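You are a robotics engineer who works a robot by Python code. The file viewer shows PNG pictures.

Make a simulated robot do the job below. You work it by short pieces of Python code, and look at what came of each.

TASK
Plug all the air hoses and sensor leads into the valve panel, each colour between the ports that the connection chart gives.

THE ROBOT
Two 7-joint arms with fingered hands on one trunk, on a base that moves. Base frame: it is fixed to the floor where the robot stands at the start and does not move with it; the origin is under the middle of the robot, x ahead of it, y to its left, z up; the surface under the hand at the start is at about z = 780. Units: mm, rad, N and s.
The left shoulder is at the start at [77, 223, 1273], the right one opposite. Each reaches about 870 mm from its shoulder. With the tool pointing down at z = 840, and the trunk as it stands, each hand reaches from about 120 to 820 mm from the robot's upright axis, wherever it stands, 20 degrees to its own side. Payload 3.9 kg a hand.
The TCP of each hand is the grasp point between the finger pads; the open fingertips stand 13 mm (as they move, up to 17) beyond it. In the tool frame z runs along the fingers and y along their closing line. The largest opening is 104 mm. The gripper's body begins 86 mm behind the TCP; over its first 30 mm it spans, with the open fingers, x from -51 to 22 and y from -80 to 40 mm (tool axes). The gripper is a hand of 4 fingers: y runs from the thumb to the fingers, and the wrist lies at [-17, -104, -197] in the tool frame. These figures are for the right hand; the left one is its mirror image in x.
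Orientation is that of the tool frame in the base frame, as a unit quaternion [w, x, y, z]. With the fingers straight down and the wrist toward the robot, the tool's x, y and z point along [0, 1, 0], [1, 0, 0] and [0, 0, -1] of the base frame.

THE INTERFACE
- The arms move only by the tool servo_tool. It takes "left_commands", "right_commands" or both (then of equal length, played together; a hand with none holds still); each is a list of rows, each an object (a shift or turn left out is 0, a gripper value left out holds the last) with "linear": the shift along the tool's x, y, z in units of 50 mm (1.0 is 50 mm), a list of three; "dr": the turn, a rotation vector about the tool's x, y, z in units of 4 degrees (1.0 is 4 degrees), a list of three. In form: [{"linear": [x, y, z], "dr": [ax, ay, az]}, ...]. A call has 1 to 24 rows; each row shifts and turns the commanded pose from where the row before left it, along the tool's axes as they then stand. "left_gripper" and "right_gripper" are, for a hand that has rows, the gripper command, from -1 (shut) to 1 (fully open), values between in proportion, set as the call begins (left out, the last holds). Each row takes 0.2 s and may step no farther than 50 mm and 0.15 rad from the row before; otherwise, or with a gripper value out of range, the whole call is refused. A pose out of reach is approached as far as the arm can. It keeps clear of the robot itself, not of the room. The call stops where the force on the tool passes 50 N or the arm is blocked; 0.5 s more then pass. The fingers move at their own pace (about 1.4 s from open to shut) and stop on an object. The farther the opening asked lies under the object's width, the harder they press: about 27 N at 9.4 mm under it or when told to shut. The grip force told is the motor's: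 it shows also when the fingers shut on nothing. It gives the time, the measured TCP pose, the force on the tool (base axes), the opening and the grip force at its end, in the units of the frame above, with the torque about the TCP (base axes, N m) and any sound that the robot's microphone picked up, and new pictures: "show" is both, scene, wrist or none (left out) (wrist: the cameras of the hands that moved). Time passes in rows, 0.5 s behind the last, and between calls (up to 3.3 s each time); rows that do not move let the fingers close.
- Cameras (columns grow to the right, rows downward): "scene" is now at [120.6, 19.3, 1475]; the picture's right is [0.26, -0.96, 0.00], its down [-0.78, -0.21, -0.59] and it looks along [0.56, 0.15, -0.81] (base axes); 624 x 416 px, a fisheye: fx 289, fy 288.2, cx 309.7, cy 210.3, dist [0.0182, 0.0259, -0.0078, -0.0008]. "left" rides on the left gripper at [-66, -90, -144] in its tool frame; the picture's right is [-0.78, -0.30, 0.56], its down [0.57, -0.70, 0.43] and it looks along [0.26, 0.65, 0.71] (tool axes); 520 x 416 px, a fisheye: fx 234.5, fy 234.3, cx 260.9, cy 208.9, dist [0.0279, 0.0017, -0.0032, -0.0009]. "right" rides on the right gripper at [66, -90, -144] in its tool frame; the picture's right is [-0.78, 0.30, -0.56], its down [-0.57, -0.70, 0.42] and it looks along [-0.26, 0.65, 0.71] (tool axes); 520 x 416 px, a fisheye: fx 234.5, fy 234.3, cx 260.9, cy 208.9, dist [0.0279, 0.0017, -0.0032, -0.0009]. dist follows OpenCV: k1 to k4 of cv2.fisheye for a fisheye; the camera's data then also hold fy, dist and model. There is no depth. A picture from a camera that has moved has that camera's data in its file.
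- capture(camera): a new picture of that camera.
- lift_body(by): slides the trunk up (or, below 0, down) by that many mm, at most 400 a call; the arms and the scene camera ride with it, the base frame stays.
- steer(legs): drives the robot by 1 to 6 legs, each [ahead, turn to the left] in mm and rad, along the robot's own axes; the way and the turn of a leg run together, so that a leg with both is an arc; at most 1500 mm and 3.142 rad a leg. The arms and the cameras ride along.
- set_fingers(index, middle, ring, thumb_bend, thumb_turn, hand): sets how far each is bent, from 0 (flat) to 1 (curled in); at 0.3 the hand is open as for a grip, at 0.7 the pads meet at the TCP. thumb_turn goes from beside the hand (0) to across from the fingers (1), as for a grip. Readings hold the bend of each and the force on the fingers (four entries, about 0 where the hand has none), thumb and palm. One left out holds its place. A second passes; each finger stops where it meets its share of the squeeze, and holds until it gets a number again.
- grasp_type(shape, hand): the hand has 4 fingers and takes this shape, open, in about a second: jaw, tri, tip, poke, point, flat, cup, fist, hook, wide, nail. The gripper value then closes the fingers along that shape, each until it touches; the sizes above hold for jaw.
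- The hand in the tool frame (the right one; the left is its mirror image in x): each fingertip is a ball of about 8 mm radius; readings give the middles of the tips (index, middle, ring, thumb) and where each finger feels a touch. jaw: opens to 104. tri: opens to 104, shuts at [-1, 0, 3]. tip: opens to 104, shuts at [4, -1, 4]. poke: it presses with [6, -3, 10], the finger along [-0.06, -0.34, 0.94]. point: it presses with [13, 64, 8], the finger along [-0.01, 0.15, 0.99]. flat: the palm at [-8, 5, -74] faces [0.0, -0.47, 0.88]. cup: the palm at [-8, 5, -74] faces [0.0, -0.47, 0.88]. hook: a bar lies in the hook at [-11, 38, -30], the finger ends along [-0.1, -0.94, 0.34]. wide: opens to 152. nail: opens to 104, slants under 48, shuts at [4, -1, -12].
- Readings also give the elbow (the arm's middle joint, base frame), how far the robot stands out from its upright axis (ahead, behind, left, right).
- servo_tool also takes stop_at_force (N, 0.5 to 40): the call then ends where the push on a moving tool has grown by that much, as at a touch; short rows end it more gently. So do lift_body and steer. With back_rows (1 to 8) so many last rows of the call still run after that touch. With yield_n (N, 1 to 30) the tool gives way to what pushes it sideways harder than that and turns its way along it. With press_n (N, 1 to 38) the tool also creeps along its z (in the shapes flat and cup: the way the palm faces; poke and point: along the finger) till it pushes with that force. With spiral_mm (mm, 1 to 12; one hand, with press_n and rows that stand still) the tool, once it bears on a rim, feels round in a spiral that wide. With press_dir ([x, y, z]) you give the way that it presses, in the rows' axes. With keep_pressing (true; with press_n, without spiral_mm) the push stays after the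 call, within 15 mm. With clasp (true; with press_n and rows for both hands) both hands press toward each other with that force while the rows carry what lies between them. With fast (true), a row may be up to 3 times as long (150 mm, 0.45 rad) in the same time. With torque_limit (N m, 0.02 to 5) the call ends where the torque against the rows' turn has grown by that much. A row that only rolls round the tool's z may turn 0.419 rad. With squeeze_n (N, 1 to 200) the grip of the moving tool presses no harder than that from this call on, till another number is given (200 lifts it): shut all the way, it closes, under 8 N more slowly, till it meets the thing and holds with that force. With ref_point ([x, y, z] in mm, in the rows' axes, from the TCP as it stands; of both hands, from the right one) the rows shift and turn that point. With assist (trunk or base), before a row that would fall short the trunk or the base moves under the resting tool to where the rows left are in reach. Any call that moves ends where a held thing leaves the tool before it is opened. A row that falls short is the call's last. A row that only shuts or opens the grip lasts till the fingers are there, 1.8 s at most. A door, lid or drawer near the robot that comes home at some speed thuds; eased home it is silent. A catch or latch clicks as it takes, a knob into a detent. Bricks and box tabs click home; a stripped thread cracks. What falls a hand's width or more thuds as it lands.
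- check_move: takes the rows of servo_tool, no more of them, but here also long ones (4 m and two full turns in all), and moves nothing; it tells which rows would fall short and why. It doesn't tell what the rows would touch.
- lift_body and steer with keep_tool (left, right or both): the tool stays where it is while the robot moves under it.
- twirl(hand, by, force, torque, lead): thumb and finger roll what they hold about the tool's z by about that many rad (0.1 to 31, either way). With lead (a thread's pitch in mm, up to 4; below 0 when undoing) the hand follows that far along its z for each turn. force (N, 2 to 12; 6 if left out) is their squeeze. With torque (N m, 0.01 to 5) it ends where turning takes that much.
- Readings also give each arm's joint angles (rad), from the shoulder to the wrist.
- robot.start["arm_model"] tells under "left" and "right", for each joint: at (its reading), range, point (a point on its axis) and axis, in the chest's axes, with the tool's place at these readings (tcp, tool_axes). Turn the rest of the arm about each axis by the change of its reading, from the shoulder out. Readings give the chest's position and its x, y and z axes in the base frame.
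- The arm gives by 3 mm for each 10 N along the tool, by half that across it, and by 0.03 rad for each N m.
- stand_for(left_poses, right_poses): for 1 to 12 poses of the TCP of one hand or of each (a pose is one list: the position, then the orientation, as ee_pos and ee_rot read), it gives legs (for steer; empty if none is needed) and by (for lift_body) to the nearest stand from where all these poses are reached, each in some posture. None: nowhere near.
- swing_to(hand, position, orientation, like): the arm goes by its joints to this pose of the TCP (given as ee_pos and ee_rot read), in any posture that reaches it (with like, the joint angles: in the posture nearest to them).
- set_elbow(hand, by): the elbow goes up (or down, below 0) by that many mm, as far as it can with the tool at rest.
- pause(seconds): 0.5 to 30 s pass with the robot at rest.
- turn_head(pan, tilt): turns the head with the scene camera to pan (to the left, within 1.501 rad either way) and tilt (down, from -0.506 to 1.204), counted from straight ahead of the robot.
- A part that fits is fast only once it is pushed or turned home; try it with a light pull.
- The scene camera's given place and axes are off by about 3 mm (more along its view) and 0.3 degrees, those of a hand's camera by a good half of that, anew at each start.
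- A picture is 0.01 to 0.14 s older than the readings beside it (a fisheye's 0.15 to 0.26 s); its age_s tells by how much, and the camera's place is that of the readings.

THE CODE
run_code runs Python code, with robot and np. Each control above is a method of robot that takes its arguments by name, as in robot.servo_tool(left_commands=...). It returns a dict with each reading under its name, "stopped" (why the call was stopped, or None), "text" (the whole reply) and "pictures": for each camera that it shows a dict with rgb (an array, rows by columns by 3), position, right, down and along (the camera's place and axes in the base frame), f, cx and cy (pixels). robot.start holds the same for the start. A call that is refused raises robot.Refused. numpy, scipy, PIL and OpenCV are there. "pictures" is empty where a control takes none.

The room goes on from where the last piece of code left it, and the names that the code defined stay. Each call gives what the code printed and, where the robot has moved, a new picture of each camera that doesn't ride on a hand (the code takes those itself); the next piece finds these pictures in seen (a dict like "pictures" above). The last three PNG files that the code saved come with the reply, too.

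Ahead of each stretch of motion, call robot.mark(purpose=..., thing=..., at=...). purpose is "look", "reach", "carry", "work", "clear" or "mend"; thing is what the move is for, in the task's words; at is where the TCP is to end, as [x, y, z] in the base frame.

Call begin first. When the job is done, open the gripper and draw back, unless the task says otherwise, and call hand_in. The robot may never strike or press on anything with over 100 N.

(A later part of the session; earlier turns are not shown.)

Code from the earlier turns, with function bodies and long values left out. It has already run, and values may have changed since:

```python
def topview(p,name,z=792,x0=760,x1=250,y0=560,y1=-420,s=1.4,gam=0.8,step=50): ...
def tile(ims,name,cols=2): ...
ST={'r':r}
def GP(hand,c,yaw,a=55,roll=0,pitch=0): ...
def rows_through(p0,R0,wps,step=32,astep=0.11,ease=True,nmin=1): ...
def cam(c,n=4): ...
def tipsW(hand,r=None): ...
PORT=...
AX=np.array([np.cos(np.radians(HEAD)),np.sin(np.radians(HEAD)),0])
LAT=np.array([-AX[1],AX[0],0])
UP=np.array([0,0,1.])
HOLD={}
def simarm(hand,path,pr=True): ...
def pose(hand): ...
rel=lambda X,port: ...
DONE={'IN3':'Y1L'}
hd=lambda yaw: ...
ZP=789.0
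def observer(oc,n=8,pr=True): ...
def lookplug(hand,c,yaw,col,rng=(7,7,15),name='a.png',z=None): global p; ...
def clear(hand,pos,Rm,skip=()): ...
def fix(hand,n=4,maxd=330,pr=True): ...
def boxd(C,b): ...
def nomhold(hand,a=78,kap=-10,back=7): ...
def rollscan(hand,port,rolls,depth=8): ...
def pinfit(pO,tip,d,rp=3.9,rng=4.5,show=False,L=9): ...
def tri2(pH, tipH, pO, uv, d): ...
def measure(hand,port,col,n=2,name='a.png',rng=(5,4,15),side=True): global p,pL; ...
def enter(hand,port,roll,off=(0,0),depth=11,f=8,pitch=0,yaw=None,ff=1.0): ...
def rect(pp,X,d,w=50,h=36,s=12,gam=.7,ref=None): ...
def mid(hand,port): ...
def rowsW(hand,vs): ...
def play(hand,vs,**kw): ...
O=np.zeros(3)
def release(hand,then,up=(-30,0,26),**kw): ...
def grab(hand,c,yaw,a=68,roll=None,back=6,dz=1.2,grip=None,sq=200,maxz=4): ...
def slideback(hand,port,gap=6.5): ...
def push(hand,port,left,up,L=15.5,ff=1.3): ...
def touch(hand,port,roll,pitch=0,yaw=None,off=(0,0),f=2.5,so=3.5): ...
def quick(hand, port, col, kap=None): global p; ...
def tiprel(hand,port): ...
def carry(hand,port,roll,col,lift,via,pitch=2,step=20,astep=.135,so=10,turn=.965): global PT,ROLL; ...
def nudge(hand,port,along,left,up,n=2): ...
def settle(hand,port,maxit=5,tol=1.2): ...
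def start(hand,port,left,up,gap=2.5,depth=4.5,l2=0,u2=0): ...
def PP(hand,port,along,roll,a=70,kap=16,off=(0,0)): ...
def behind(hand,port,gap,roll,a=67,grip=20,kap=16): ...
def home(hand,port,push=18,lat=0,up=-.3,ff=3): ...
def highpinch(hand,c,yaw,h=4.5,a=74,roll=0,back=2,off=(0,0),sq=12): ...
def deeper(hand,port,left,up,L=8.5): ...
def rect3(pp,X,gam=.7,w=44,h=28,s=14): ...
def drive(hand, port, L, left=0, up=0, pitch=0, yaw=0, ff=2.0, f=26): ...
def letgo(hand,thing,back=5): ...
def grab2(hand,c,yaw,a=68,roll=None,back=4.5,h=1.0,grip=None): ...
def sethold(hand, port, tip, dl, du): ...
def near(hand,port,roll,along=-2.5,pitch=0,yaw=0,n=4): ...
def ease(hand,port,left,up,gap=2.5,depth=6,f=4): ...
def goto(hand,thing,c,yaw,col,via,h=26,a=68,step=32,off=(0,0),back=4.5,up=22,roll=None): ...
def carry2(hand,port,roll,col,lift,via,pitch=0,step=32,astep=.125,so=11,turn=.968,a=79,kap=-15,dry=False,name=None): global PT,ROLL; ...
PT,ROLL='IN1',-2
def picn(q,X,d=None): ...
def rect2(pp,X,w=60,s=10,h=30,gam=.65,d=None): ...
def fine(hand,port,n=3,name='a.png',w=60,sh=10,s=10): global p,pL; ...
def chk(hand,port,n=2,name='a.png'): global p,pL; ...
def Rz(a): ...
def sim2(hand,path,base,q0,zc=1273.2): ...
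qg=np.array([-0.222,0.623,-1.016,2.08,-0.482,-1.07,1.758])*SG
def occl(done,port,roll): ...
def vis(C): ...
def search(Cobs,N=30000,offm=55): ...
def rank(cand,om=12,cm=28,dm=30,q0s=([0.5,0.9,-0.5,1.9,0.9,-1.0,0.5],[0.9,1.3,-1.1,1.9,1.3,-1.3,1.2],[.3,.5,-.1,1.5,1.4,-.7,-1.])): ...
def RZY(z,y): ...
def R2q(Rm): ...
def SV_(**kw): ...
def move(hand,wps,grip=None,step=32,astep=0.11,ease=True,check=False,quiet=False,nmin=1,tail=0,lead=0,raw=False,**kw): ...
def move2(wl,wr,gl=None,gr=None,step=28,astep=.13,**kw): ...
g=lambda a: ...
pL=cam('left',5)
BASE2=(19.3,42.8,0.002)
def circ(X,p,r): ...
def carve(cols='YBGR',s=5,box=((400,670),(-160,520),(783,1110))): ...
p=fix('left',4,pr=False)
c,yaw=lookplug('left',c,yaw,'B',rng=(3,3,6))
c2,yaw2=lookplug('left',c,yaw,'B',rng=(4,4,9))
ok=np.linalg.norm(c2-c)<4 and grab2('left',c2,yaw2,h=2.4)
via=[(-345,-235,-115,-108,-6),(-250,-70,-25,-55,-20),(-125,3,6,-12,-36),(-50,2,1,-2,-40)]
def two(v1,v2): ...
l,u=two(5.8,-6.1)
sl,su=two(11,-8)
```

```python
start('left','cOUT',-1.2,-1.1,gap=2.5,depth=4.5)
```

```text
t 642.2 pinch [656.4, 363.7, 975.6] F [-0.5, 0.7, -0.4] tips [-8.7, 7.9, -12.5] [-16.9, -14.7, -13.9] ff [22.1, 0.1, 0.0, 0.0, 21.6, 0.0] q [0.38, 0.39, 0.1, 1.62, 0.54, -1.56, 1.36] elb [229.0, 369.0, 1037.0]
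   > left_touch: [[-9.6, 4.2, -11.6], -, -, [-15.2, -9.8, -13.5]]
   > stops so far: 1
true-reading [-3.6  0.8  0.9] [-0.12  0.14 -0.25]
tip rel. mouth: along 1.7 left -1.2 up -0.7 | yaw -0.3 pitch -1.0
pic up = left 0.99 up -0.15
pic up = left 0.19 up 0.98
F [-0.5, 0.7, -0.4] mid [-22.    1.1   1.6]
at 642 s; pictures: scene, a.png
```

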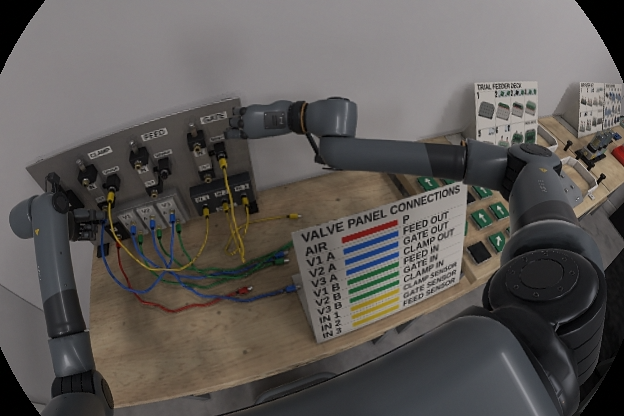

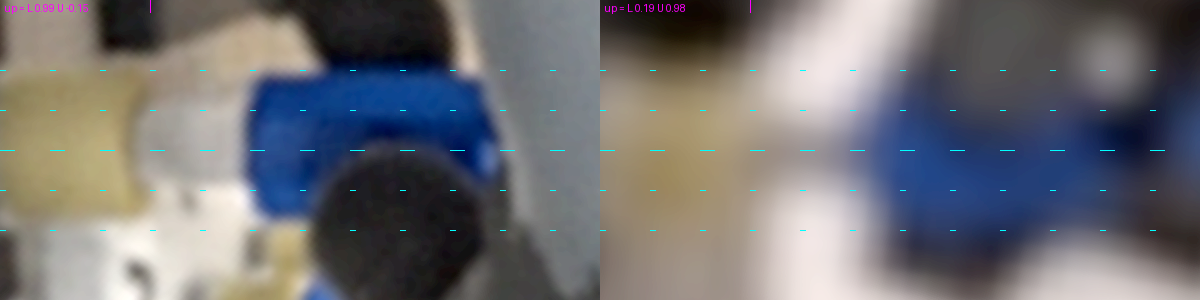

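```python
r=drive('left','cOUT',17,left=0.2,up=0)
```

```text
t 644.1 pinch [668.5, 364.5, 975.7] F [-14.2, 3.2, -2.5] tips [-8.7, 7.9, -12.5] [-17.0, -15.2, -15.0] ff [28.6, 0.0, 0.0, 0.0, 23.9, 0.1] q [0.42, 0.4, 0.09, 1.55, 0.54, -1.54, 1.36] elb [244.0, 371.0, 1044.0]
   > left_touch: [[-10.6, 2.4, -10.8], -, -, [-14.0, -10.9, -14.0]]
   > heard: snap
   > stops so far: 1
true-reading [-3.4  0.1  0.8] [-0.12  0.01  0.05]
pic up = left 0.99 up -0.16
pic up = left 0.19 up 0.98
mid [-10.1   2.4   2.2]
at 644 s; pictures: scene, a.png
```

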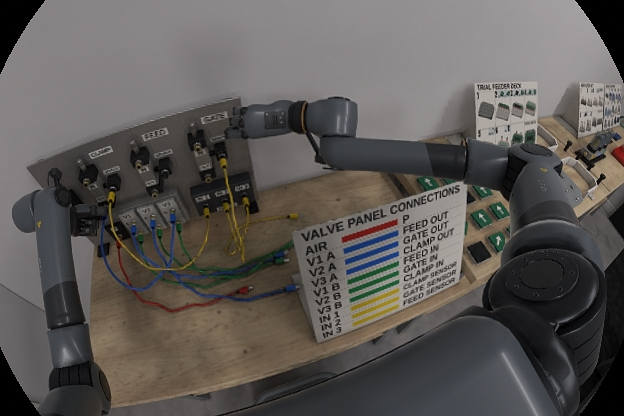

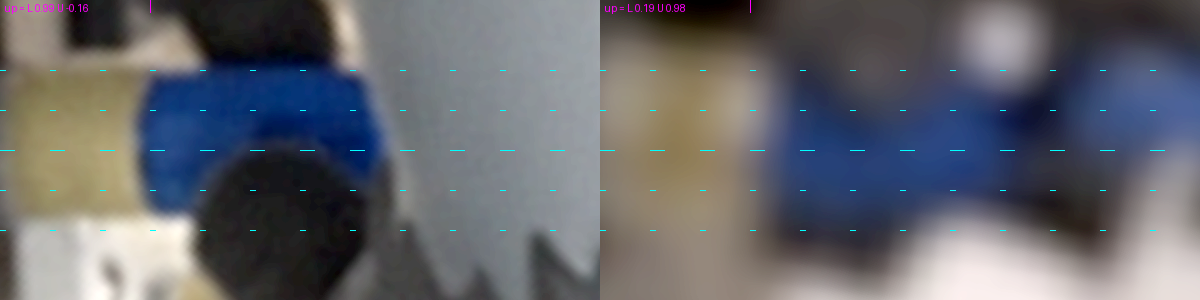

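```python
DONE['cOUT']='B3R'
cB=np.array([422,-46,789.])
for a in (68,64,60):
    for yw in (-91,-98,-104):
        T=GP('left',cB-4.5*hd(yw)+[0,0,2.2],yw,a,1); T2=GP('left',cB-4.5*hd(yw)+[0,0,26],yw,a,1)
        print(a,yw,clear('left',*T)[0],clear('left',*T2)[0],sim2('left',[T],BASE2,qg)[0].round(2))
sv=HOLD['left']; nomhold('left',79,-24,4)
rollscan('left','gOUT',[-30,-40,-50],depth=13)
```

```text
68 -91 (-7.3, 'cam', 'chart') (3.8, 'cam', 'chart') [[ 0.   46.27  0.67]]
68 -98 (-6.7, 'cam', 'chart') (4.7, 'cam', 'chart') [[ 0.   54.96  0.72]]
68 -104 (-2.0, 'cam', 'chart') (7.8, 'cam', 'chart') [[ 0.   62.39  0.77]]
64 -91 (-6.6, 'cam', 'chart') (4.4, 'cam', 'chart') [[ 0.   56.03  0.7 ]]
64 -98 (-0.6, 'cam', 'chart') (8.3, 'cam', 'chart') [[ 0.   64.87  0.75]]
64 -104 (6.1, 'cam', 'chart') (13.0, 'cam', 'chart') [[ 0.   72.49  0.79]]
60 -91 (0.5, 'cam', 'chart') (9.0, 'cam', 'chart') [[ 0.   65.94  0.72]]
60 -98 (8.4, 'cam', 'chart') (14.7, 'cam', 'chart') [[ 0.   74.87  0.77]]
60 -104 (15.7, 'cam', 'chart') (20.4, 'cam', 'chart') [[ 0.   82.53  0.78]]
gOUT -30 [(11.9, 'iDIP', 'gcyl'), (16.6, 'iMCP', 'fS'), (19.5, 'tMCP', 'gSplug')] err 0.000 chart 176 margin 0.35
gOUT -40 [(10.9, 'iDIP', 'gcyl'), (16.5, 'iMCP', 'fS'), (20.3, 'iMCP', 'fsens')] err 0.000 chart 193 margin 0.42
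gOUT -50 [(10.3, 'iDIP', 'gcyl'), (21.8, 'tIP', 'gSplug'), (22.0, 'palm', 'fS')] err 0.000 chart 208 margin 0.39
at 644 s; pictures: none, as the robot has not moved
```

```python
def preview(hand,wps):
    p0,R0=pose(hand); _,pp=rows_through(p0,R0,wps,25,.1); cl=[clear(hand,*t,skip=[PT])[0] for t in pp[2:]]; print('path min',min(cl),'end',cl[-1]); simarm(hand,pp)
def goto(hand,thing,c,yaw,col,via,h=26,a=68,step=32,off=(0,0),back=4.5,up=22,roll=None,dry=False,dyaw=0):
    p0,R0=pose(hand) if dry else ST['rel']; sg=1 if hand=='right' else -1
    T=GP(hand,np.array([c[0]+off[0],c[1]+off[1],ZP+h])-back*hd(yaw),yaw+dyaw,a,-sg if roll is None else roll)
    wps=[(p0-30*AX-up*R0[:,2],R0)]+[GP(hand,v[:3],v[3],v[4],v[5]) for v in via]+[T]
    if dry: preview(hand,wps); move(hand,wps,check=True); return
    robot.mark(purpose='reach',thing=thing,at=T[0].round().tolist())
    r=move(hand,wps,step=step,astep=.135)
    return lookplug(hand,np.array([c[0],c[1],ZP]),yaw,col,rng=(9,9,18))
via=[(560,385,1030,-20,70,-28),(440,230,985,-62,64,-10),(418,50,870,-98,60,0)]
goto('left','blue hose',cB,-91,'B',via,a=60,dyaw=-11,back=8,dry=True)
```

```text
path min (21.7, 'cam', 'chart') end (21.7, 'cam', 'chart')
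  sim: maxerr 0.030 minchart 86 endchart 86 margin 0.03 q [-0.02  0.29 -0.98  1.82 -0.14 -0.88  1.26] elb [ 97. 325. 987.] wrist [336.  75. 973.]
17 every row is in reach
at 644 s; pictures: scene
```

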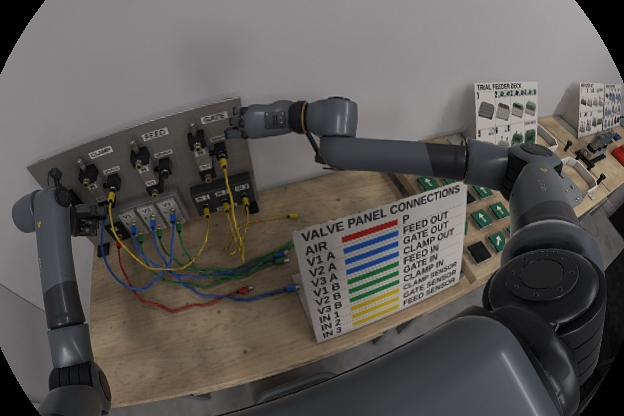

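```python
ST['rel']=letgo('left','blue hose at CLAMP OUT')
via=[(565,385,1030,-20,70,-28),(470,225,985,-60,66,-10),(425,50,865,-98,60,0)]
c,yaw=goto('left','blue hose of V2 A, free plug',cB,-91,'B',via,a=60,dyaw=-11,back=8)
topview(cam('scene',4),'t.png',z=785,x0=720,x1=300,y0=520,y1=-100,s=1.6)
```

```text
t 645.4 pinch [669.8, 362.4, 977.2] F [-1.61, 0.91, -1.0] tips [-8.9, 22.5, -12.5] [-4.9, -21.4, -13.0] ff [0.1, 0.0, 0.0, 0.0, 0.1, 0.1] q [0.42, 0.4, 0.1, 1.56, 0.54, -1.55, 1.36] elb [241.0, 370.0, 1042.0]
   > stops so far: 1
t 650.5 pinch [420.2, -41.0, 813.2] F [0.1, -0.9, 0.2] tips [-8.9, 20.2, -11.7] [-0.3, -21.6, -12.2] ff [0.0, 0.0, 0.1, 0.1, 0.0, 0.0] q [0.06, 0.37, -1.07, 1.82, -0.15, -0.88, 1.42] elb [124.0, 341.0, 993.0]
   > stops so far: 1
   err [-1.9 -2.9 -1.8] [0.1 0.2 0.2]
true-reading [-0.9  1.9 -0.3] [ 0.   -0.01 -0.19]
plug [418.6 -45.3 789. ] yaw -95.6 score 32.8 [-0.6 -3.4 -4.6]
at 651 s; pictures: scene, a.png, t.png
```

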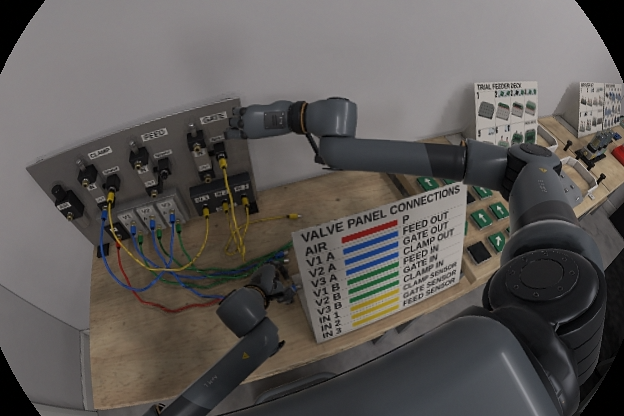

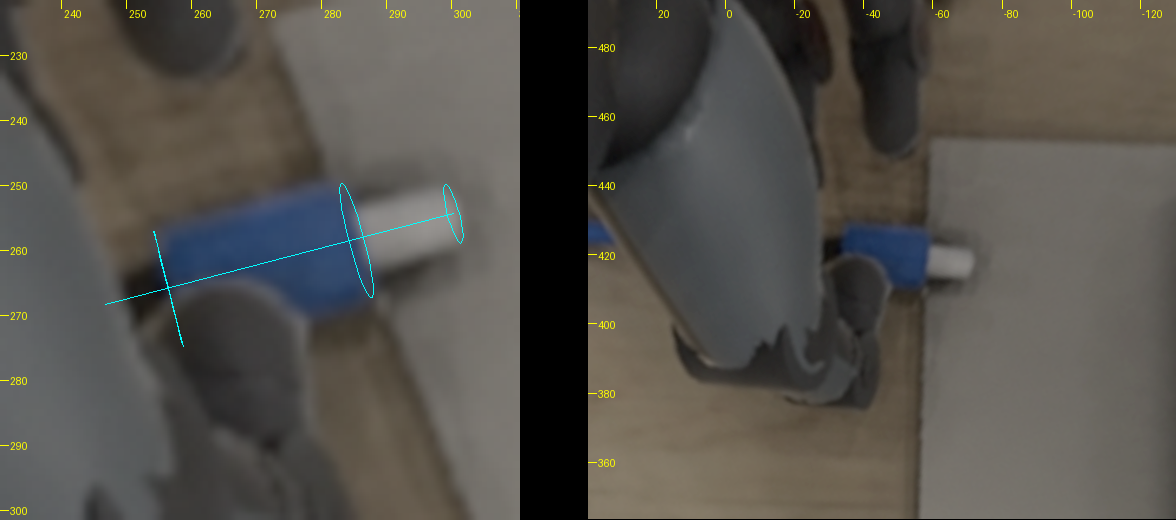

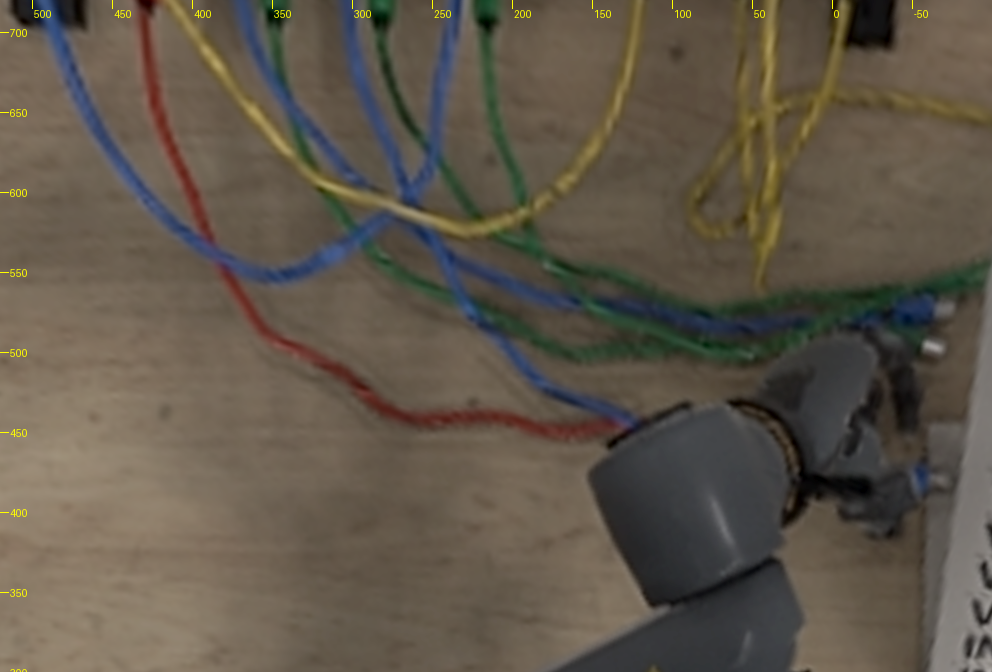

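```python
T=GP('left',c-5*hd(-102)+[0,0,2.2],-102,60,1); print(clear('left',*T))
via=[(-238,-45,-105,-82,-5),(-190,28,-15,-42,-20),(-100,26,10,-10,-36),(-48,6,2,-2,-40)]
carry2('left','gOUT',-40,'B',(0,12,24),via,a=73,kap=-22,dry=True)
ok=grab2('left',c,-102,a=60,back=5,h=2.0)
if ok: print(carry2('left','gOUT',-40,'B',(0,12,24),via,a=73,kap=-22,turn=.974,name='GATE OUT'))
```

```text
[(15.0, 'cam', 'chart'), (143.8, 'iMCP', 'IN3hose'), (149.0, 'rMCP', 'IN2hose')]
(20.5, 'tIP', 'gShose') [(12.6, 'iDIP', 'gcyl'), (20.5, 'tIP', 'gSplug'), (21.8, 'iMCP', 'fS')]
  sim: maxerr 0.000 minchart 96 endchart 190 margin 0.17 q [ 0.46  0.25 -0.57  1.75  0.28 -1.52  2.21] elb [ 249.  309. 1031.] wrist [ 527.  132. 1147.]
23 every row is in reach
down: tips z [791.7, 791.3] F [0.1, -0.28, 0.05]
closed: w 6.8 [22.7, 0.1, 0.0, 0.0, 23.4, 0.0] [[-3.6, 4.8, -6.2], None, None, [-2.7, -10.6, -7.0]] F [0.09, 0.03, 0.8]
t 656.4 pinch [422.1, -28.3, 816.3] F [0.01, -0.12, -0.3] tips [-8.0, 8.6, -11.3] [-10.4, -17.1, -11.6] ff [21.3, 0.0, 0.1, 0.0, 21.5, 0.0] q [0.06, 0.41, -1.06, 1.86, -0.13, -0.87, 1.41] elb [121.0, 358.0, 998.0]
   > left_touch: [[-10.5, 2.6, -3.7], -, -, [-6.7, -11.2, -3.8]]
   > stops so far: 1
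t 660.8 pinch [635.8, 72.9, 976.3] F [-0.4, -0.2, 0.4] tips [-8.5, 8.7, -12.1] [-10.4, -17.1, -11.6] ff [21.3, 0.0, 0.0, 0.1, 21.3, 0.0] q [0.47, 0.26, -0.58, 1.76, 0.28, -1.53, 2.22] elb [251.0, 312.0, 1030.0]
   > left_touch: [[-11.3, 2.9, -3.9], -, -, [-8.1, -12.4, -3.3]]
   > stops so far: 1
   err [ 0.5 -0.3  1.2] [ 0.3 -0.2  0.1]
true-reading [-3.9  1.6 -1.6] [-0.05  0.13  0.07]
tip rel. mouth: along -14.5 left 1.2 up -0.3 | yaw 0.2 pitch 0.1
pic up = left 0.99 up -0.17
pic up = left 0.41 up 0.91
F [-0.4, -0.2, 0.4] mid [-38.4  -1.1   0.6]
True
at 661 s; pictures: scene, a.png
```

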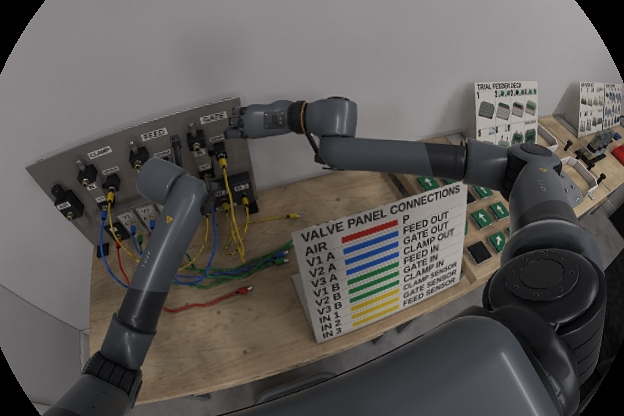

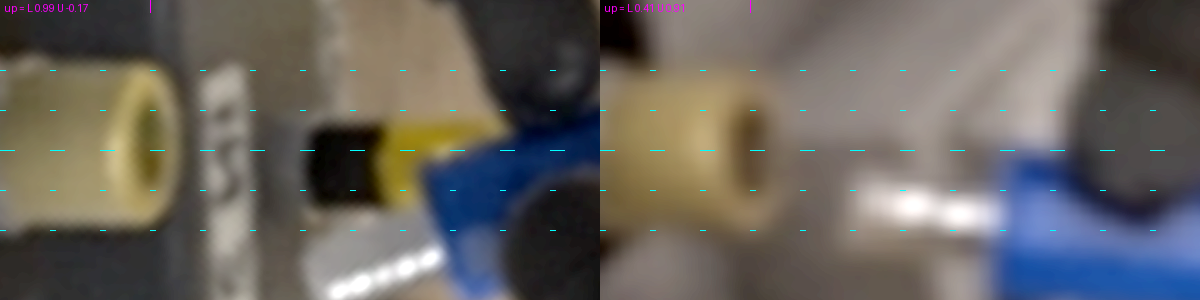

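```python
def wide(hand,port,n=4,name='a.png'):
    global p,pL
    oc='left' if hand=='right' else 'right'; p=fix(hand,n,pr=False); pL=observer(oc,2*n,pr=False); X=PORT[port]
    tile([rect2(p,X,75,8,h=50),rect2(pL,X,75,8,h=50,gam=.55)],name)
wide('left','gOUT')
```

```text
true-reading [-3.9  1.6 -1.6] [-0.05  0.13  0.07]
at 661 s; pictures: a.png
```

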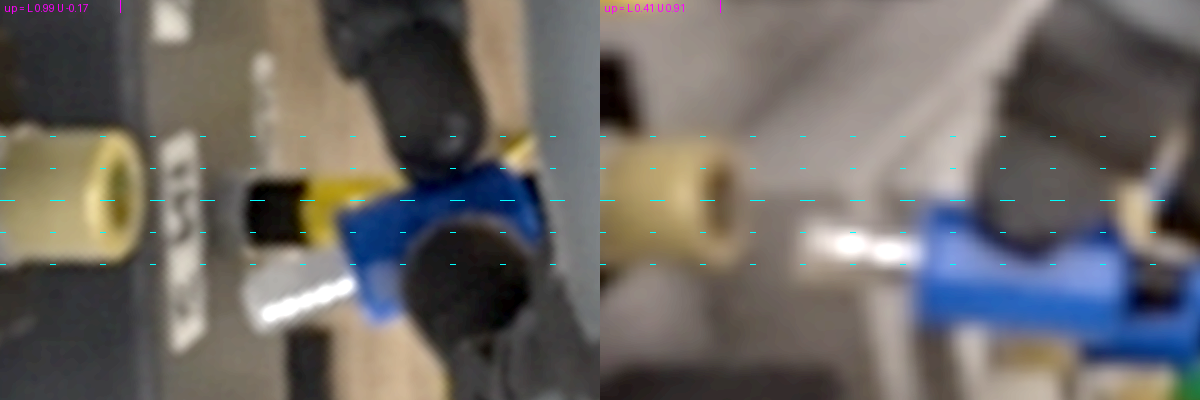

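```python
l,u=two(-13.1,-5.0); sl,su=two(-17.6,4.8); print(l,u,sl,su)
sethold('left','gOUT',(-16.8,l,u),sl,su)
rollscan('left','gOUT',[-30,-40,-50,-60],depth=13)
```

```text
-13.21885088899745 0.41368447150198207 -15.759645007493301 12.273203104208013
hold c [-10.2  -6.2  -3.9] a 70.9 kappa -1.4
gOUT -30 [(18.8, 'tIP', 'gcyl'), (19.7, 'tIP', 'gSplug'), (21.4, 'tIP', 'gS')] err 0.000 chart 176 margin 0.19
gOUT -40 [(18.7, 'tIP', 'gcyl'), (21.7, 'tIP', 'gSplug'), (23.3, 'tIP', 'gS')] err 0.000 chart 189 margin 0.27
gOUT -50 [(18.7, 'tIP', 'gcyl'), (25.4, 'tIP', 'gSplug'), (26.7, 'tIP', 'gS')] err 0.000 chart 192 margin 0.34
gOUT -60 [(18.7, 'tIP', 'gcyl'), (30.2, 'tIP', 'gSplug'), (31.2, 'tIP', 'gS')] err 0.000 chart 193 margin 0.42
at 661 s; pictures: none, as the robot has not moved
```

```python
near('left','gOUT',-40,along=-3.5,pitch=0)
```

```text
[(18.7, 'tIP', 'gcyl'), (21.7, 'tIP', 'gSplug'), (23.3, 'tIP', 'gS')]
true-reading [-2.3  0.  -0.3] [-0.15 -0.08  0.29]
tip rel. mouth: along -2.2 left -1.9 up 0.8 | yaw 0.3 pitch 0.1
pic up = left 0.98 up -0.19
pic up = left 0.41 up 0.91
F [0.5, 0.6, -0.2] mid [-27.8   4.2   5.3]
at 663 s; pictures: scene, a.png
```

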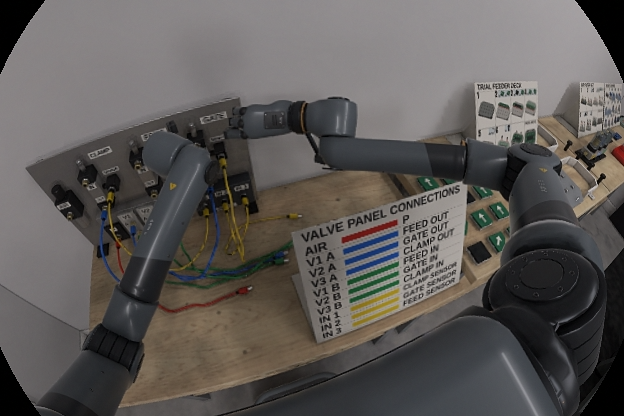

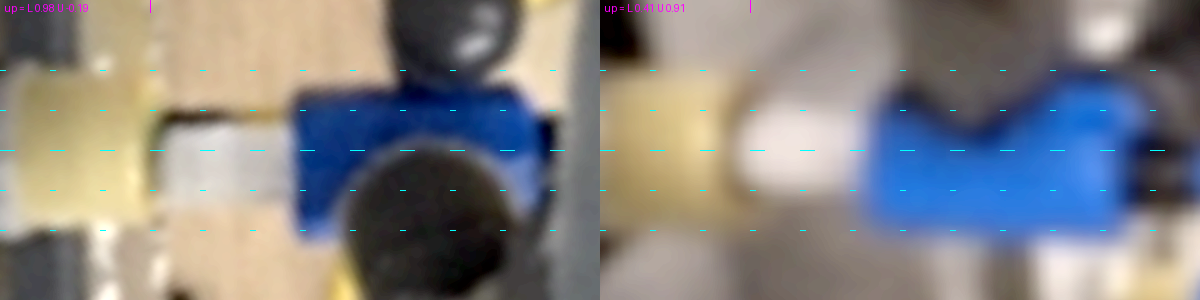

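```python
start('left','gOUT',1.85,-0.6,gap=1.6,depth=4.5)
```

```text
t 664.4 pinch [647.2, 80.9, 979.3] F [-9.7, -0.6, -1.6] tips [-8.4, 6.9, -11.2] [-11.6, -18.1, -10.8] ff [22.1, 0.1, 0.0, 0.0, 22.8, 0.1] q [0.62, 0.21, -0.55, 1.61, 0.37, -1.74, 2.48] elb [288.0, 289.0, 1054.0]
   > left_touch: [[-9.5, 2.1, -5.6], -, -, [-9.9, -12.6, -2.7]]
   > stops so far: 1
true-reading [-2.7 -0.1  1.8] [-0.18  0.11  0.27]
tip rel. mouth: along -1.0 left 1.9 up 0.5 | yaw 0.1 pitch -0.1
pic up = left 0.98 up -0.21
pic up = left 0.41 up 0.91
F [-9.7, -0.6, -1.6] mid [-25.6   6.8   3.4]
at 664 s; pictures: scene, a.png
```

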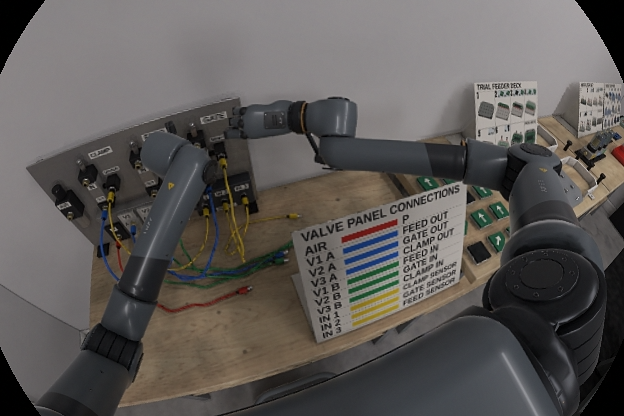

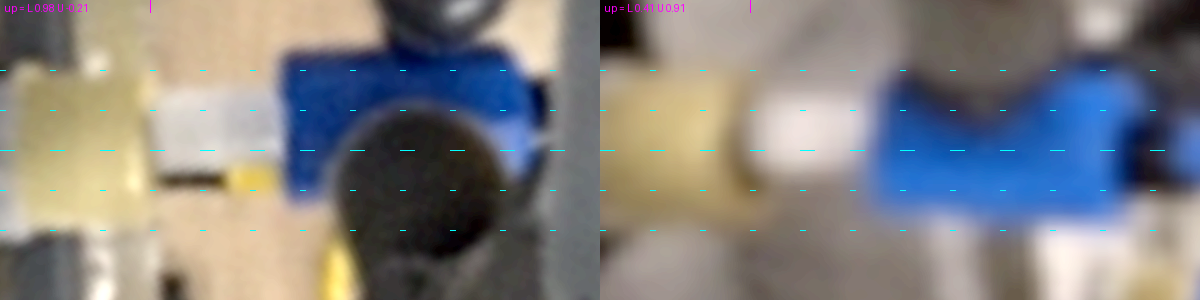

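```python
r=play('left',[-4.2*AX,-1.9*LAT-.8*UP,O]); fine('left','gOUT',n=2)
```

```text
t 665.2 pinch [646.7, 79.2, 979.8] F [-1.9, -0.1, 0.2] tips [-8.0, 5.7, -13.9] [-10.4, -19.1, -10.1] ff [23.5, 0.1, 0.0, 0.0, 24.4, 0.0] q [0.61, 0.2, -0.55, 1.61, 0.37, -1.74, 2.48] elb [288.0, 288.0, 1053.0]
   > left_touch: [[-11.5, -0.9, -8.0], -, -, [-9.7, -12.6, -4.4]]
   > stops so far: 1
true-reading [-1.6  0.6  0.7] [-0.05  0.12  0.22]
tip rel. mouth: along -0.3 left 1.0 up -0.0 | yaw 0.2 pitch 0.1
pic up = left 0.98 up -0.21
pic up = left 0.41 up 0.91
F [-1.9, -0.1, 0.2] mid [-27.2   4.7   5.1]
at 665 s; pictures: scene, a.png
```

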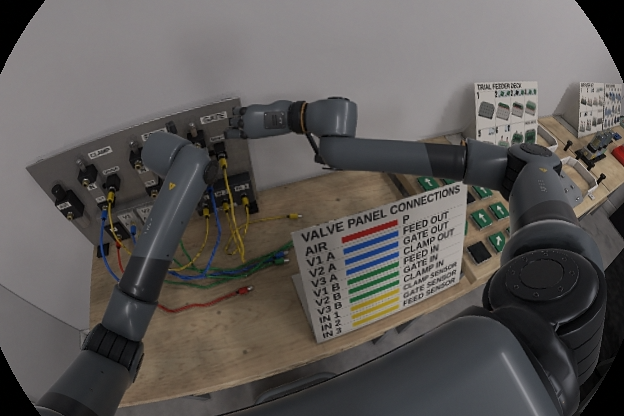

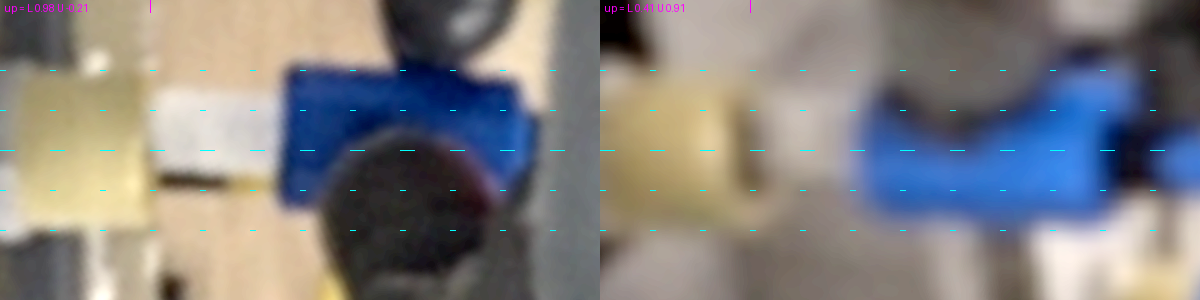

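```python
r=play('left',[-2.2*AX,-.8*LAT-.4*UP,O]); fine('left','gOUT',n=3)
```

```text
t 666.3 pinch [644.2, 78.1, 978.3] F [-0.6, 0.8, -1.0] tips [-8.0, 5.7, -13.9] [-10.4, -19.1, -10.1] ff [22.7, 0.0, 0.1, 0.1, 24.4, 0.0] q [0.61, 0.2, -0.55, 1.62, 0.37, -1.75, 2.49] elb [288.0, 289.0, 1050.0]
   > left_touch: [[-11.4, -0.5, -7.6], -, -, [-8.9, -12.4, -4.6]]
   > stops so far: 1
true-reading [-1.5 -0.5  1.5] [ 0.06 -0.02  0.32]
tip rel. mouth: along -2.7 left -1.3 up -1.0 | yaw 0.3 pitch -0.3
pic up = left 0.98 up -0.19
pic up = left 0.41 up 0.91
F [-0.6, 0.8, -1.0] mid [-29.5   3.5   3.6]
at 666 s; pictures: scene, a.png
```

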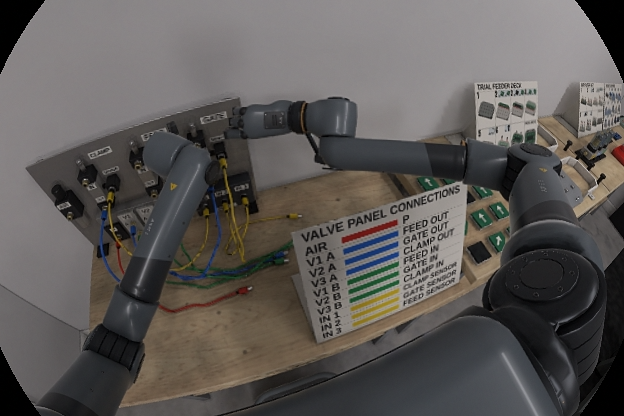

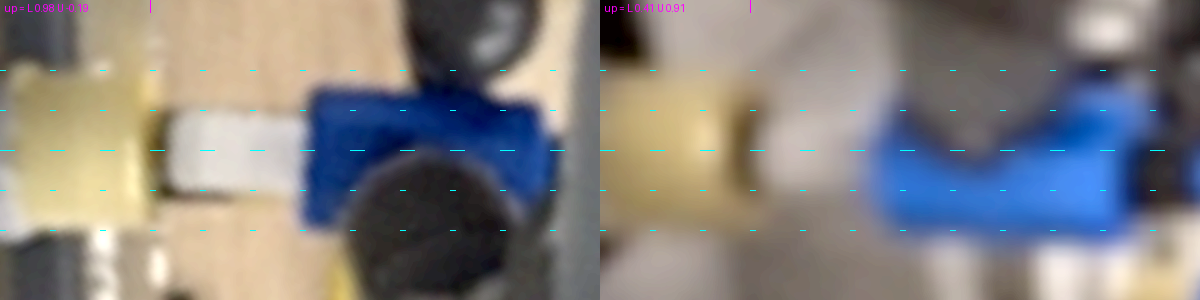

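```python
r=ease('left','gOUT',-0.1,0.2,gap=2.2,depth=4,f=4)
```

```text
t 667.4 pinch [649.6, 76.0, 979.1] F [-3.2, 1.0, -1.1] tips [-7.8, 5.6, -15.2] [-10.4, -19.1, -10.1] ff [23.7, 0.0, 0.1, 0.0, 24.5, 0.1] q [0.63, 0.21, -0.56, 1.6, 0.39, -1.74, 2.5] elb [289.0, 289.0, 1056.0]
   > left_touch: [[-11.4, -0.4, -7.9], -, -, [-8.9, -12.8, -3.7]]
   > stops so far: 1
true-reading [-2.5  0.9  0.4] [-0.02  0.09  0.3 ]
tip rel. mouth: along 1.8 left -1.9 up -1.3 | yaw 0.3 pitch -0.4
pic up = left 0.98 up -0.19
pic up = left 0.41 up 0.91
F [-3.2, 1.0, -1.1] mid [-24.4   1.9   4.8]
at 668 s; pictures: scene, a.png
```

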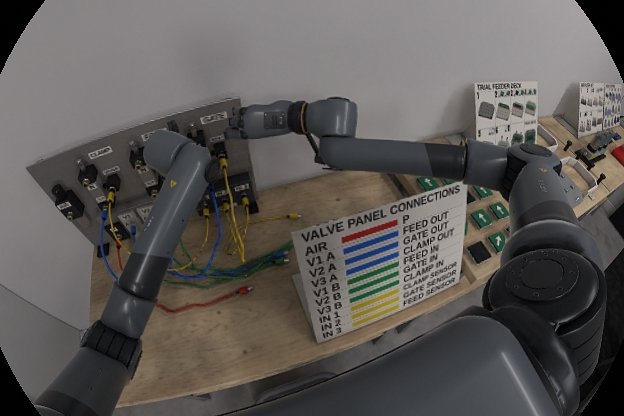

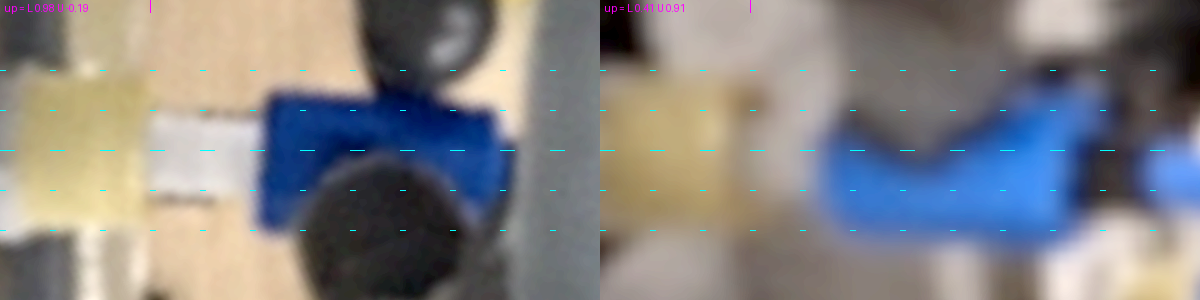

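```python
r=drive('left','gOUT',17,left=0.9,up=0.3,yaw=-4)
```

```text
t 669.5 pinch [669.0, 77.6, 985.2] F [0.0, -0.4, 1.4] tips [-7.5, -3.8, -22.6] [-13.9, -13.0, -13.3] ff [0.1, 0.0, 0.0, 0.0, 0.0, 0.0] q [0.69, 0.23, -0.56, 1.53, 0.45, -1.7, 2.41] elb [306.0, 291.0, 1068.0]
   > stops so far: 1
   > stopped in row 7 (left hand): the held thing left the tool; the commanded pose is now the measured one
   err [ 4.3 -0.5  4.1] [ 0.1 -0.3 -0.6]
t 669.5 pinch [669.0, 77.6, 985.2] F [0.0, -0.4, 1.4] tips [-7.5, -3.8, -22.6] [-13.9, -13.0, -13.3] ff [0.1, 0.0, 0.0, 0.0, 0.0, 0.0] q [0.69, 0.23, -0.56, 1.53, 0.45, -1.7, 2.41] elb [306.0, 291.0, 1068.0]
   > stops so far: 1
   > stopped in row 7 (left hand): the held thing left the tool; the commanded pose is now the measured one
true-reading [-0.8  0.5 -3.3] [ 0.02 -0.18  0.57]
pic up = left 0.98 up -0.19
pic up = left 0.41 up 0.91
mid [-5.4  6.  16.2]
at 670 s; pictures: scene, a.png
```

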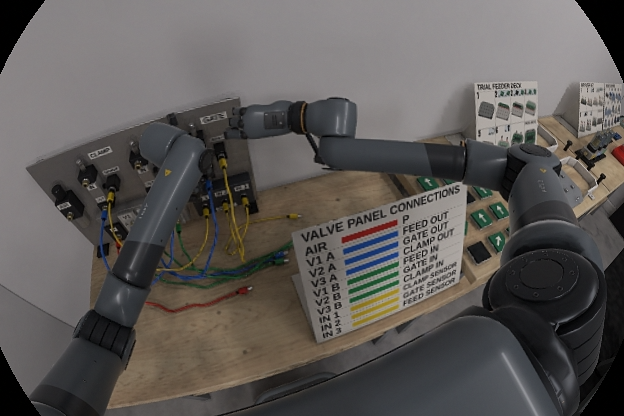

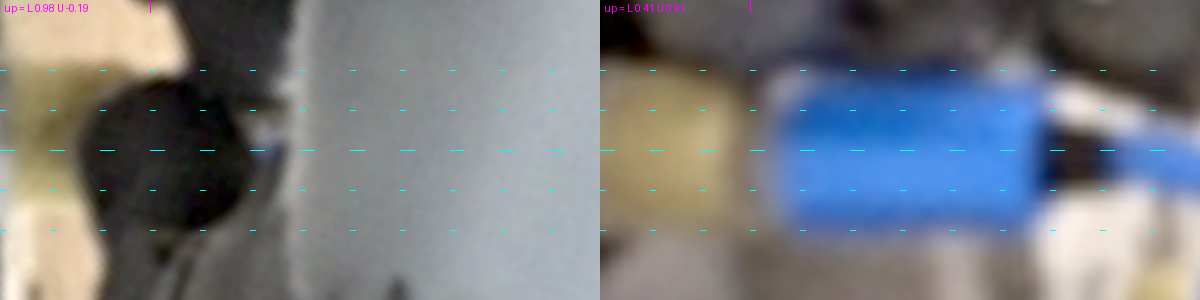

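```python
robot.mark(purpose='mend',thing='blue hose plug at GATE OUT',at=(PORT['gOUT']-37*AX).round().tolist())
T=PP('left','gOUT',-(5+23.6+8.5),-40,a=67,kap=21)
p0,R0=pose('left')
T1=PP('left','gOUT',-30,-40,a=68,kap=12,off=(9,12))
preview('left',[T1,T]); print(clear('left',*PP('left','gOUT',-22,-40,a=67,kap=21),skip=['gOUT']))
r=move('left',[T1,T],grip=21,lead=1,step=10,astep=.11,ease=False,raw=True,tail=1,squeeze_n=200); chk('left','gOUT',n=3)
print([rel(t,'gOUT') for t in tipsW('left')])
```

```text
path min (18.9, 'tIP', 'gcyl') end (21.9, 'tMCP', 'gSplug')
  sim: maxerr 0.000 minchart 178 endchart 178 margin 0.09 q [ 0.71  0.1  -0.53  1.47  0.37 -1.92  2.81] elb [ 303.  252. 1067.] wrist [ 583.   78. 1182.]
[(10.0, 'tIP', 'gcyl'), (17.6, 'tIP', 'gsens'), (21.6, 'tIP', 'gS')]
t 672.0 pinch [640.7, 73.3, 980.3] F [0.2, -0.1, -0.3] tips [-9.2, 17.0, -12.2] [0.2, -20.2, -12.9] ff [0.0, 0.1, 0.0, 0.0, 0.1, 0.0] q [0.75, 0.19, -0.61, 1.5, 0.5, -1.9, 2.88] elb [315.0, 274.0, 1078.0]
   > stops so far: 1
   err [0.4 0.8 2.2] [-0.1  0.3 -0.5]
true-reading [-1.2 -0.7  3.2] [ 0.15  0.   -0.22]
pic up = left 0.98 up -0.18
pic up = left 0.41 up 0.91
mid [-37.6   1.7   1.5]
[array([-39.5,  17.3,  -9.5]), array([-35.7, -13.9,  12.5])]
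at 672 s; pictures: scene, a.png
```

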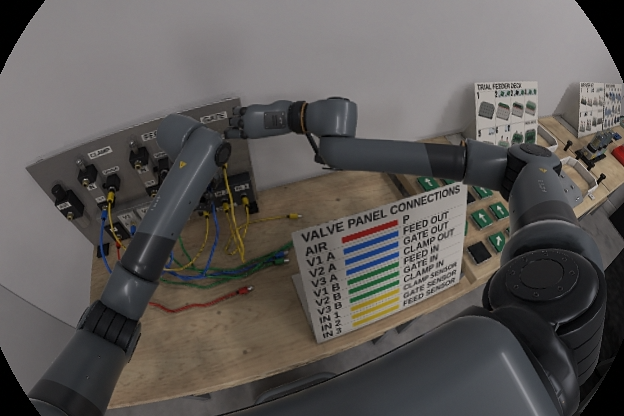

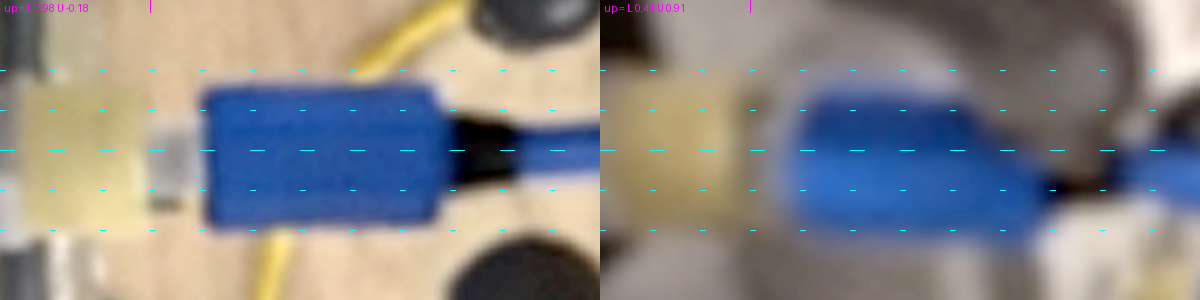

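```python
robot.mark(purpose='work',thing='blue hose plug into GATE OUT',at=(PORT['gOUT']-25*AX).round().tolist())
r=home('left','gOUT',push=19,lat=-0.3,up=-2.0)
```

```text
t 674.0 pinch [657.2, 68.2, 978.6] F [-11.7, 1.7, -1.9] tips [-7.6, 12.1, -12.1] [5.0, -5.9, -15.4] ff [25.6, 0.0, 0.0, 0.1, 22.2, 0.0] q [0.8, 0.17, -0.6, 1.4, 0.51, -1.86, 2.86] elb [325.0, 265.0, 1088.0]
   > left_touch: [[-6.8, 8.6, -13.3], -, -, [1.0, -3.8, -14.0]]
   > stops so far: 1
true-reading [-3.8 -0.1 -0.7] [-0.12  0.21  0.12]
pic up = left 0.99 up -0.17
pic up = left 0.41 up 0.91
mid [-25.7  -0.5  -2.5]
at 674 s; pictures: scene, a.png
```

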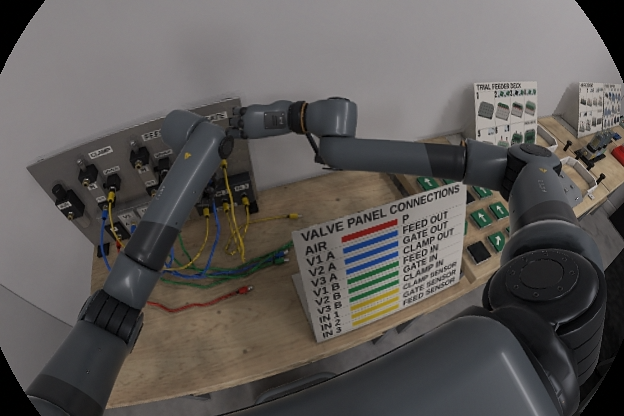

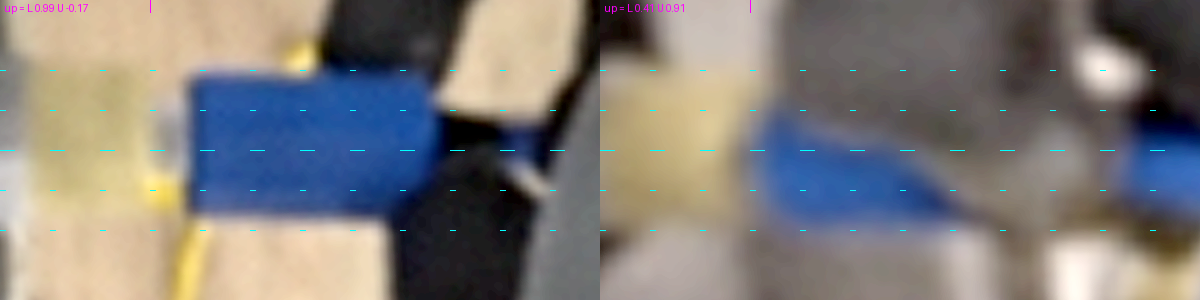

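```python
r=play('left',[2*AX+.5*LAT,2.2*AX+.3*LAT,2.2*AX,1.6*AX,O],stop_at_force=18); chk('left','gOUT')
```

```text
t 675.3 pinch [658.8, 68.9, 978.5] F [-19.5, 2.3, -1.0] tips [-7.6, 12.1, -12.1] [5.8, -6.1, -16.0] ff [26.2, 0.1, 0.1, 0.0, 25.1, 0.1] q [0.81, 0.16, -0.6, 1.38, 0.52, -1.85, 2.85] elb [326.0, 262.0, 1090.0]
   > left_touch: [[-6.9, 8.3, -12.8], -, -, [1.5, -4.1, -13.9]]
   > heard: snap
   > stops so far: 1
true-reading [-0.8 -0.1 -1. ] [-0.18  0.09  0.09]
pic up = left 0.98 up -0.18
pic up = left 0.41 up 0.91
mid [-24.6   0.   -2.3]
at 675 s; pictures: scene, a.png
```

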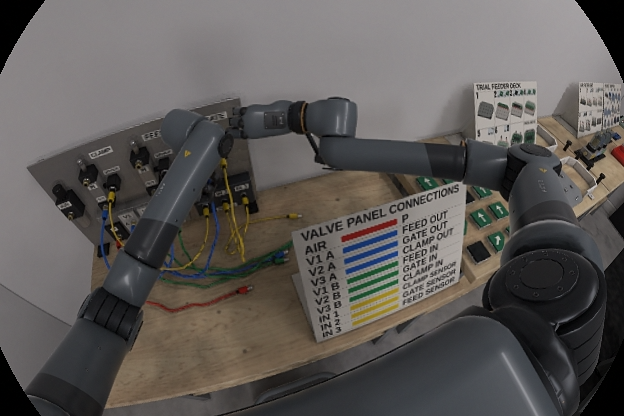

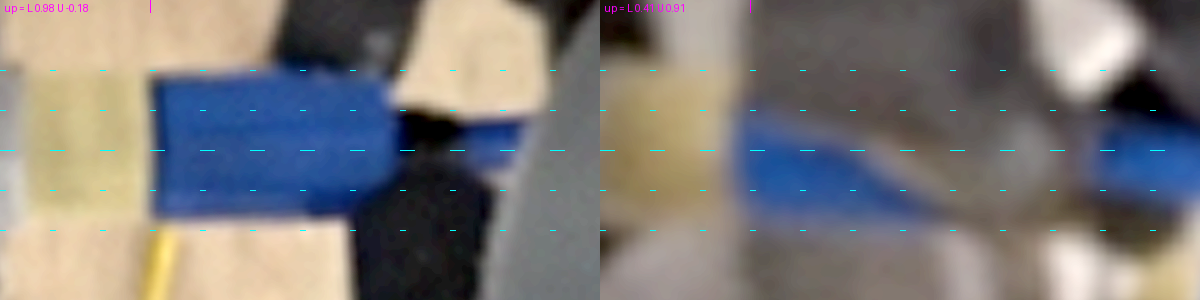

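```python
DONE['gOUT']='B2R'
ps=cam('scene',4); pr=observer('right',4,pr=False); p=fix('left',3,pr=False)
tile([g(pr['rgb']),g(p['rgb'])],'a.png')
topview(ps,'t.png',z=785,x0=720,x1=350,y0=520,y1=-100,s=1.6)
print(ps['position'],pr['position'],p['position'])
```

```text
true-reading [-0.8 -0.1 -1. ] [-0.18  0.09  0.09]
[ 135.56054245   13.68661748 1471.45422087] [ 551.45616313 -156.9899426  1081.55013446] [ 690.21958269   99.19362113 1139.41573985]
at 675 s; pictures: a.png, t.png
```

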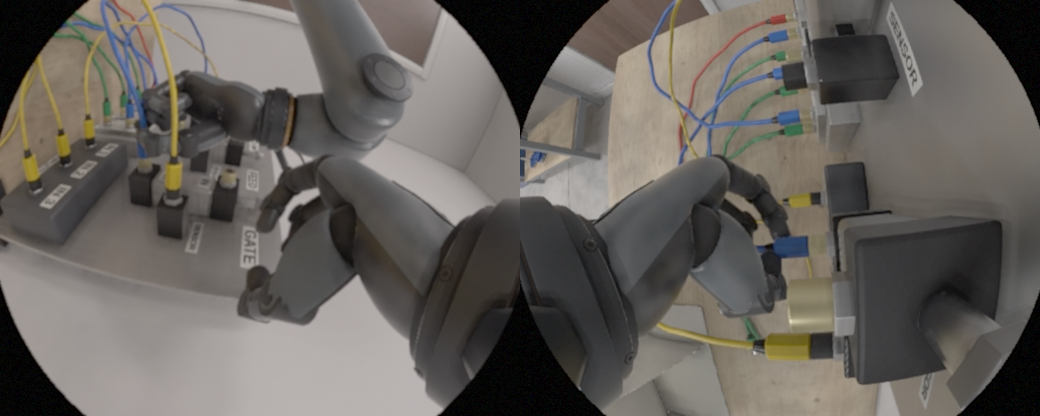

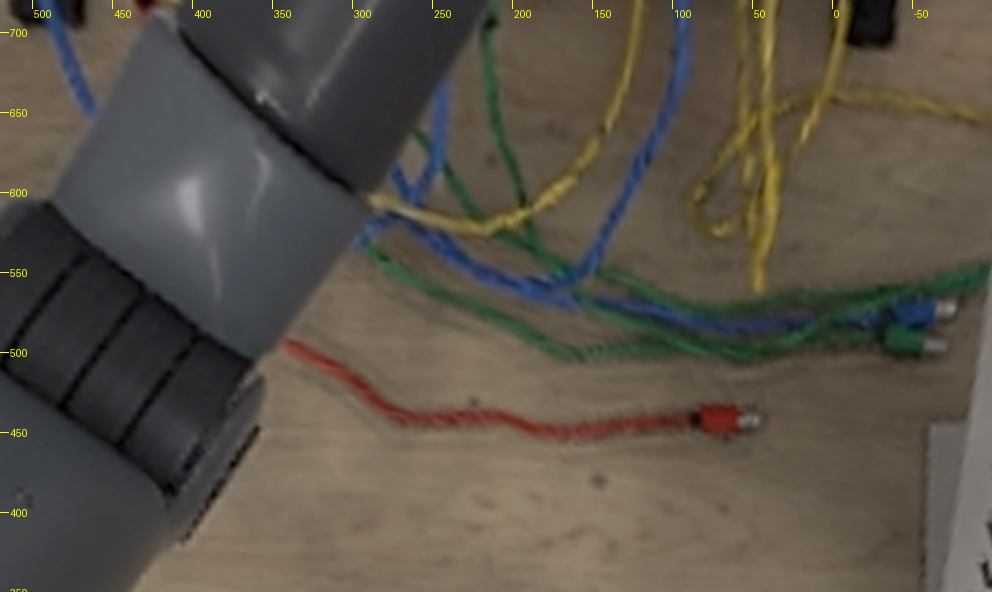

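```python
cR=np.array([458,70,789.])
via=[(580,95,1030,-12,70,-30),(470,105,990,-55,68,-12),(428,85,880,-88,68,0)]
goto('left','red',cR,-90,'R',via,dry=True)
ST['rel']=letgo('left','blue hose at GATE OUT')
c,yaw=goto('left','red hose, free plug',cR,-90,'R',via,up=16)
```

```text
path min (25.4, 'tIP', 'gSplug') end (88.3, 'cam', 'chart')
  sim: maxerr 0.001 minchart 153 endchart 153 margin 0.03 q [ 0.48  0.83 -1.42  1.95 -0.11 -0.98  2.04] elb [ 221.  448. 1088.] wrist [350. 144. 984.]
22 every row is in reach
t 676.5 pinch [662.4, 67.9, 978.3] F [-3.47, 0.45, 0.46] tips [-8.4, 19.9, -12.5] [-0.4, -22.6, -12.7] ff [0.0, 0.1, 0.0, 0.1, 0.0, 0.0] q [0.81, 0.16, -0.6, 1.38, 0.52, -1.85, 2.85] elb [327.0, 262.0, 1092.0]
   > stops so far: 1
t 680.9 pinch [457.2, 70.8, 814.1] F [0.4, 0.0, -1.0] tips [-8.4, 19.9, -12.5] [-0.4, -22.6, -12.7] ff [0.1, 0.0, 0.0, 0.0, 0.0, 0.0] q [0.45, 0.81, -1.4, 1.95, -0.13, -0.99, 2.02] elb [220.0, 442.0, 1080.0]
   > stops so far: 1
   err [-0.8 -3.7 -0.9] [-0. -0.  0.]
true-reading [-1.3  2.6  0.6] [ 0.1  -0.01  0.  ]
plug [456.2  70.2 789. ] yaw -86.3 score 31.3 [-0.2 -1.8  3.7]
at 681 s; pictures: scene, a.png
```

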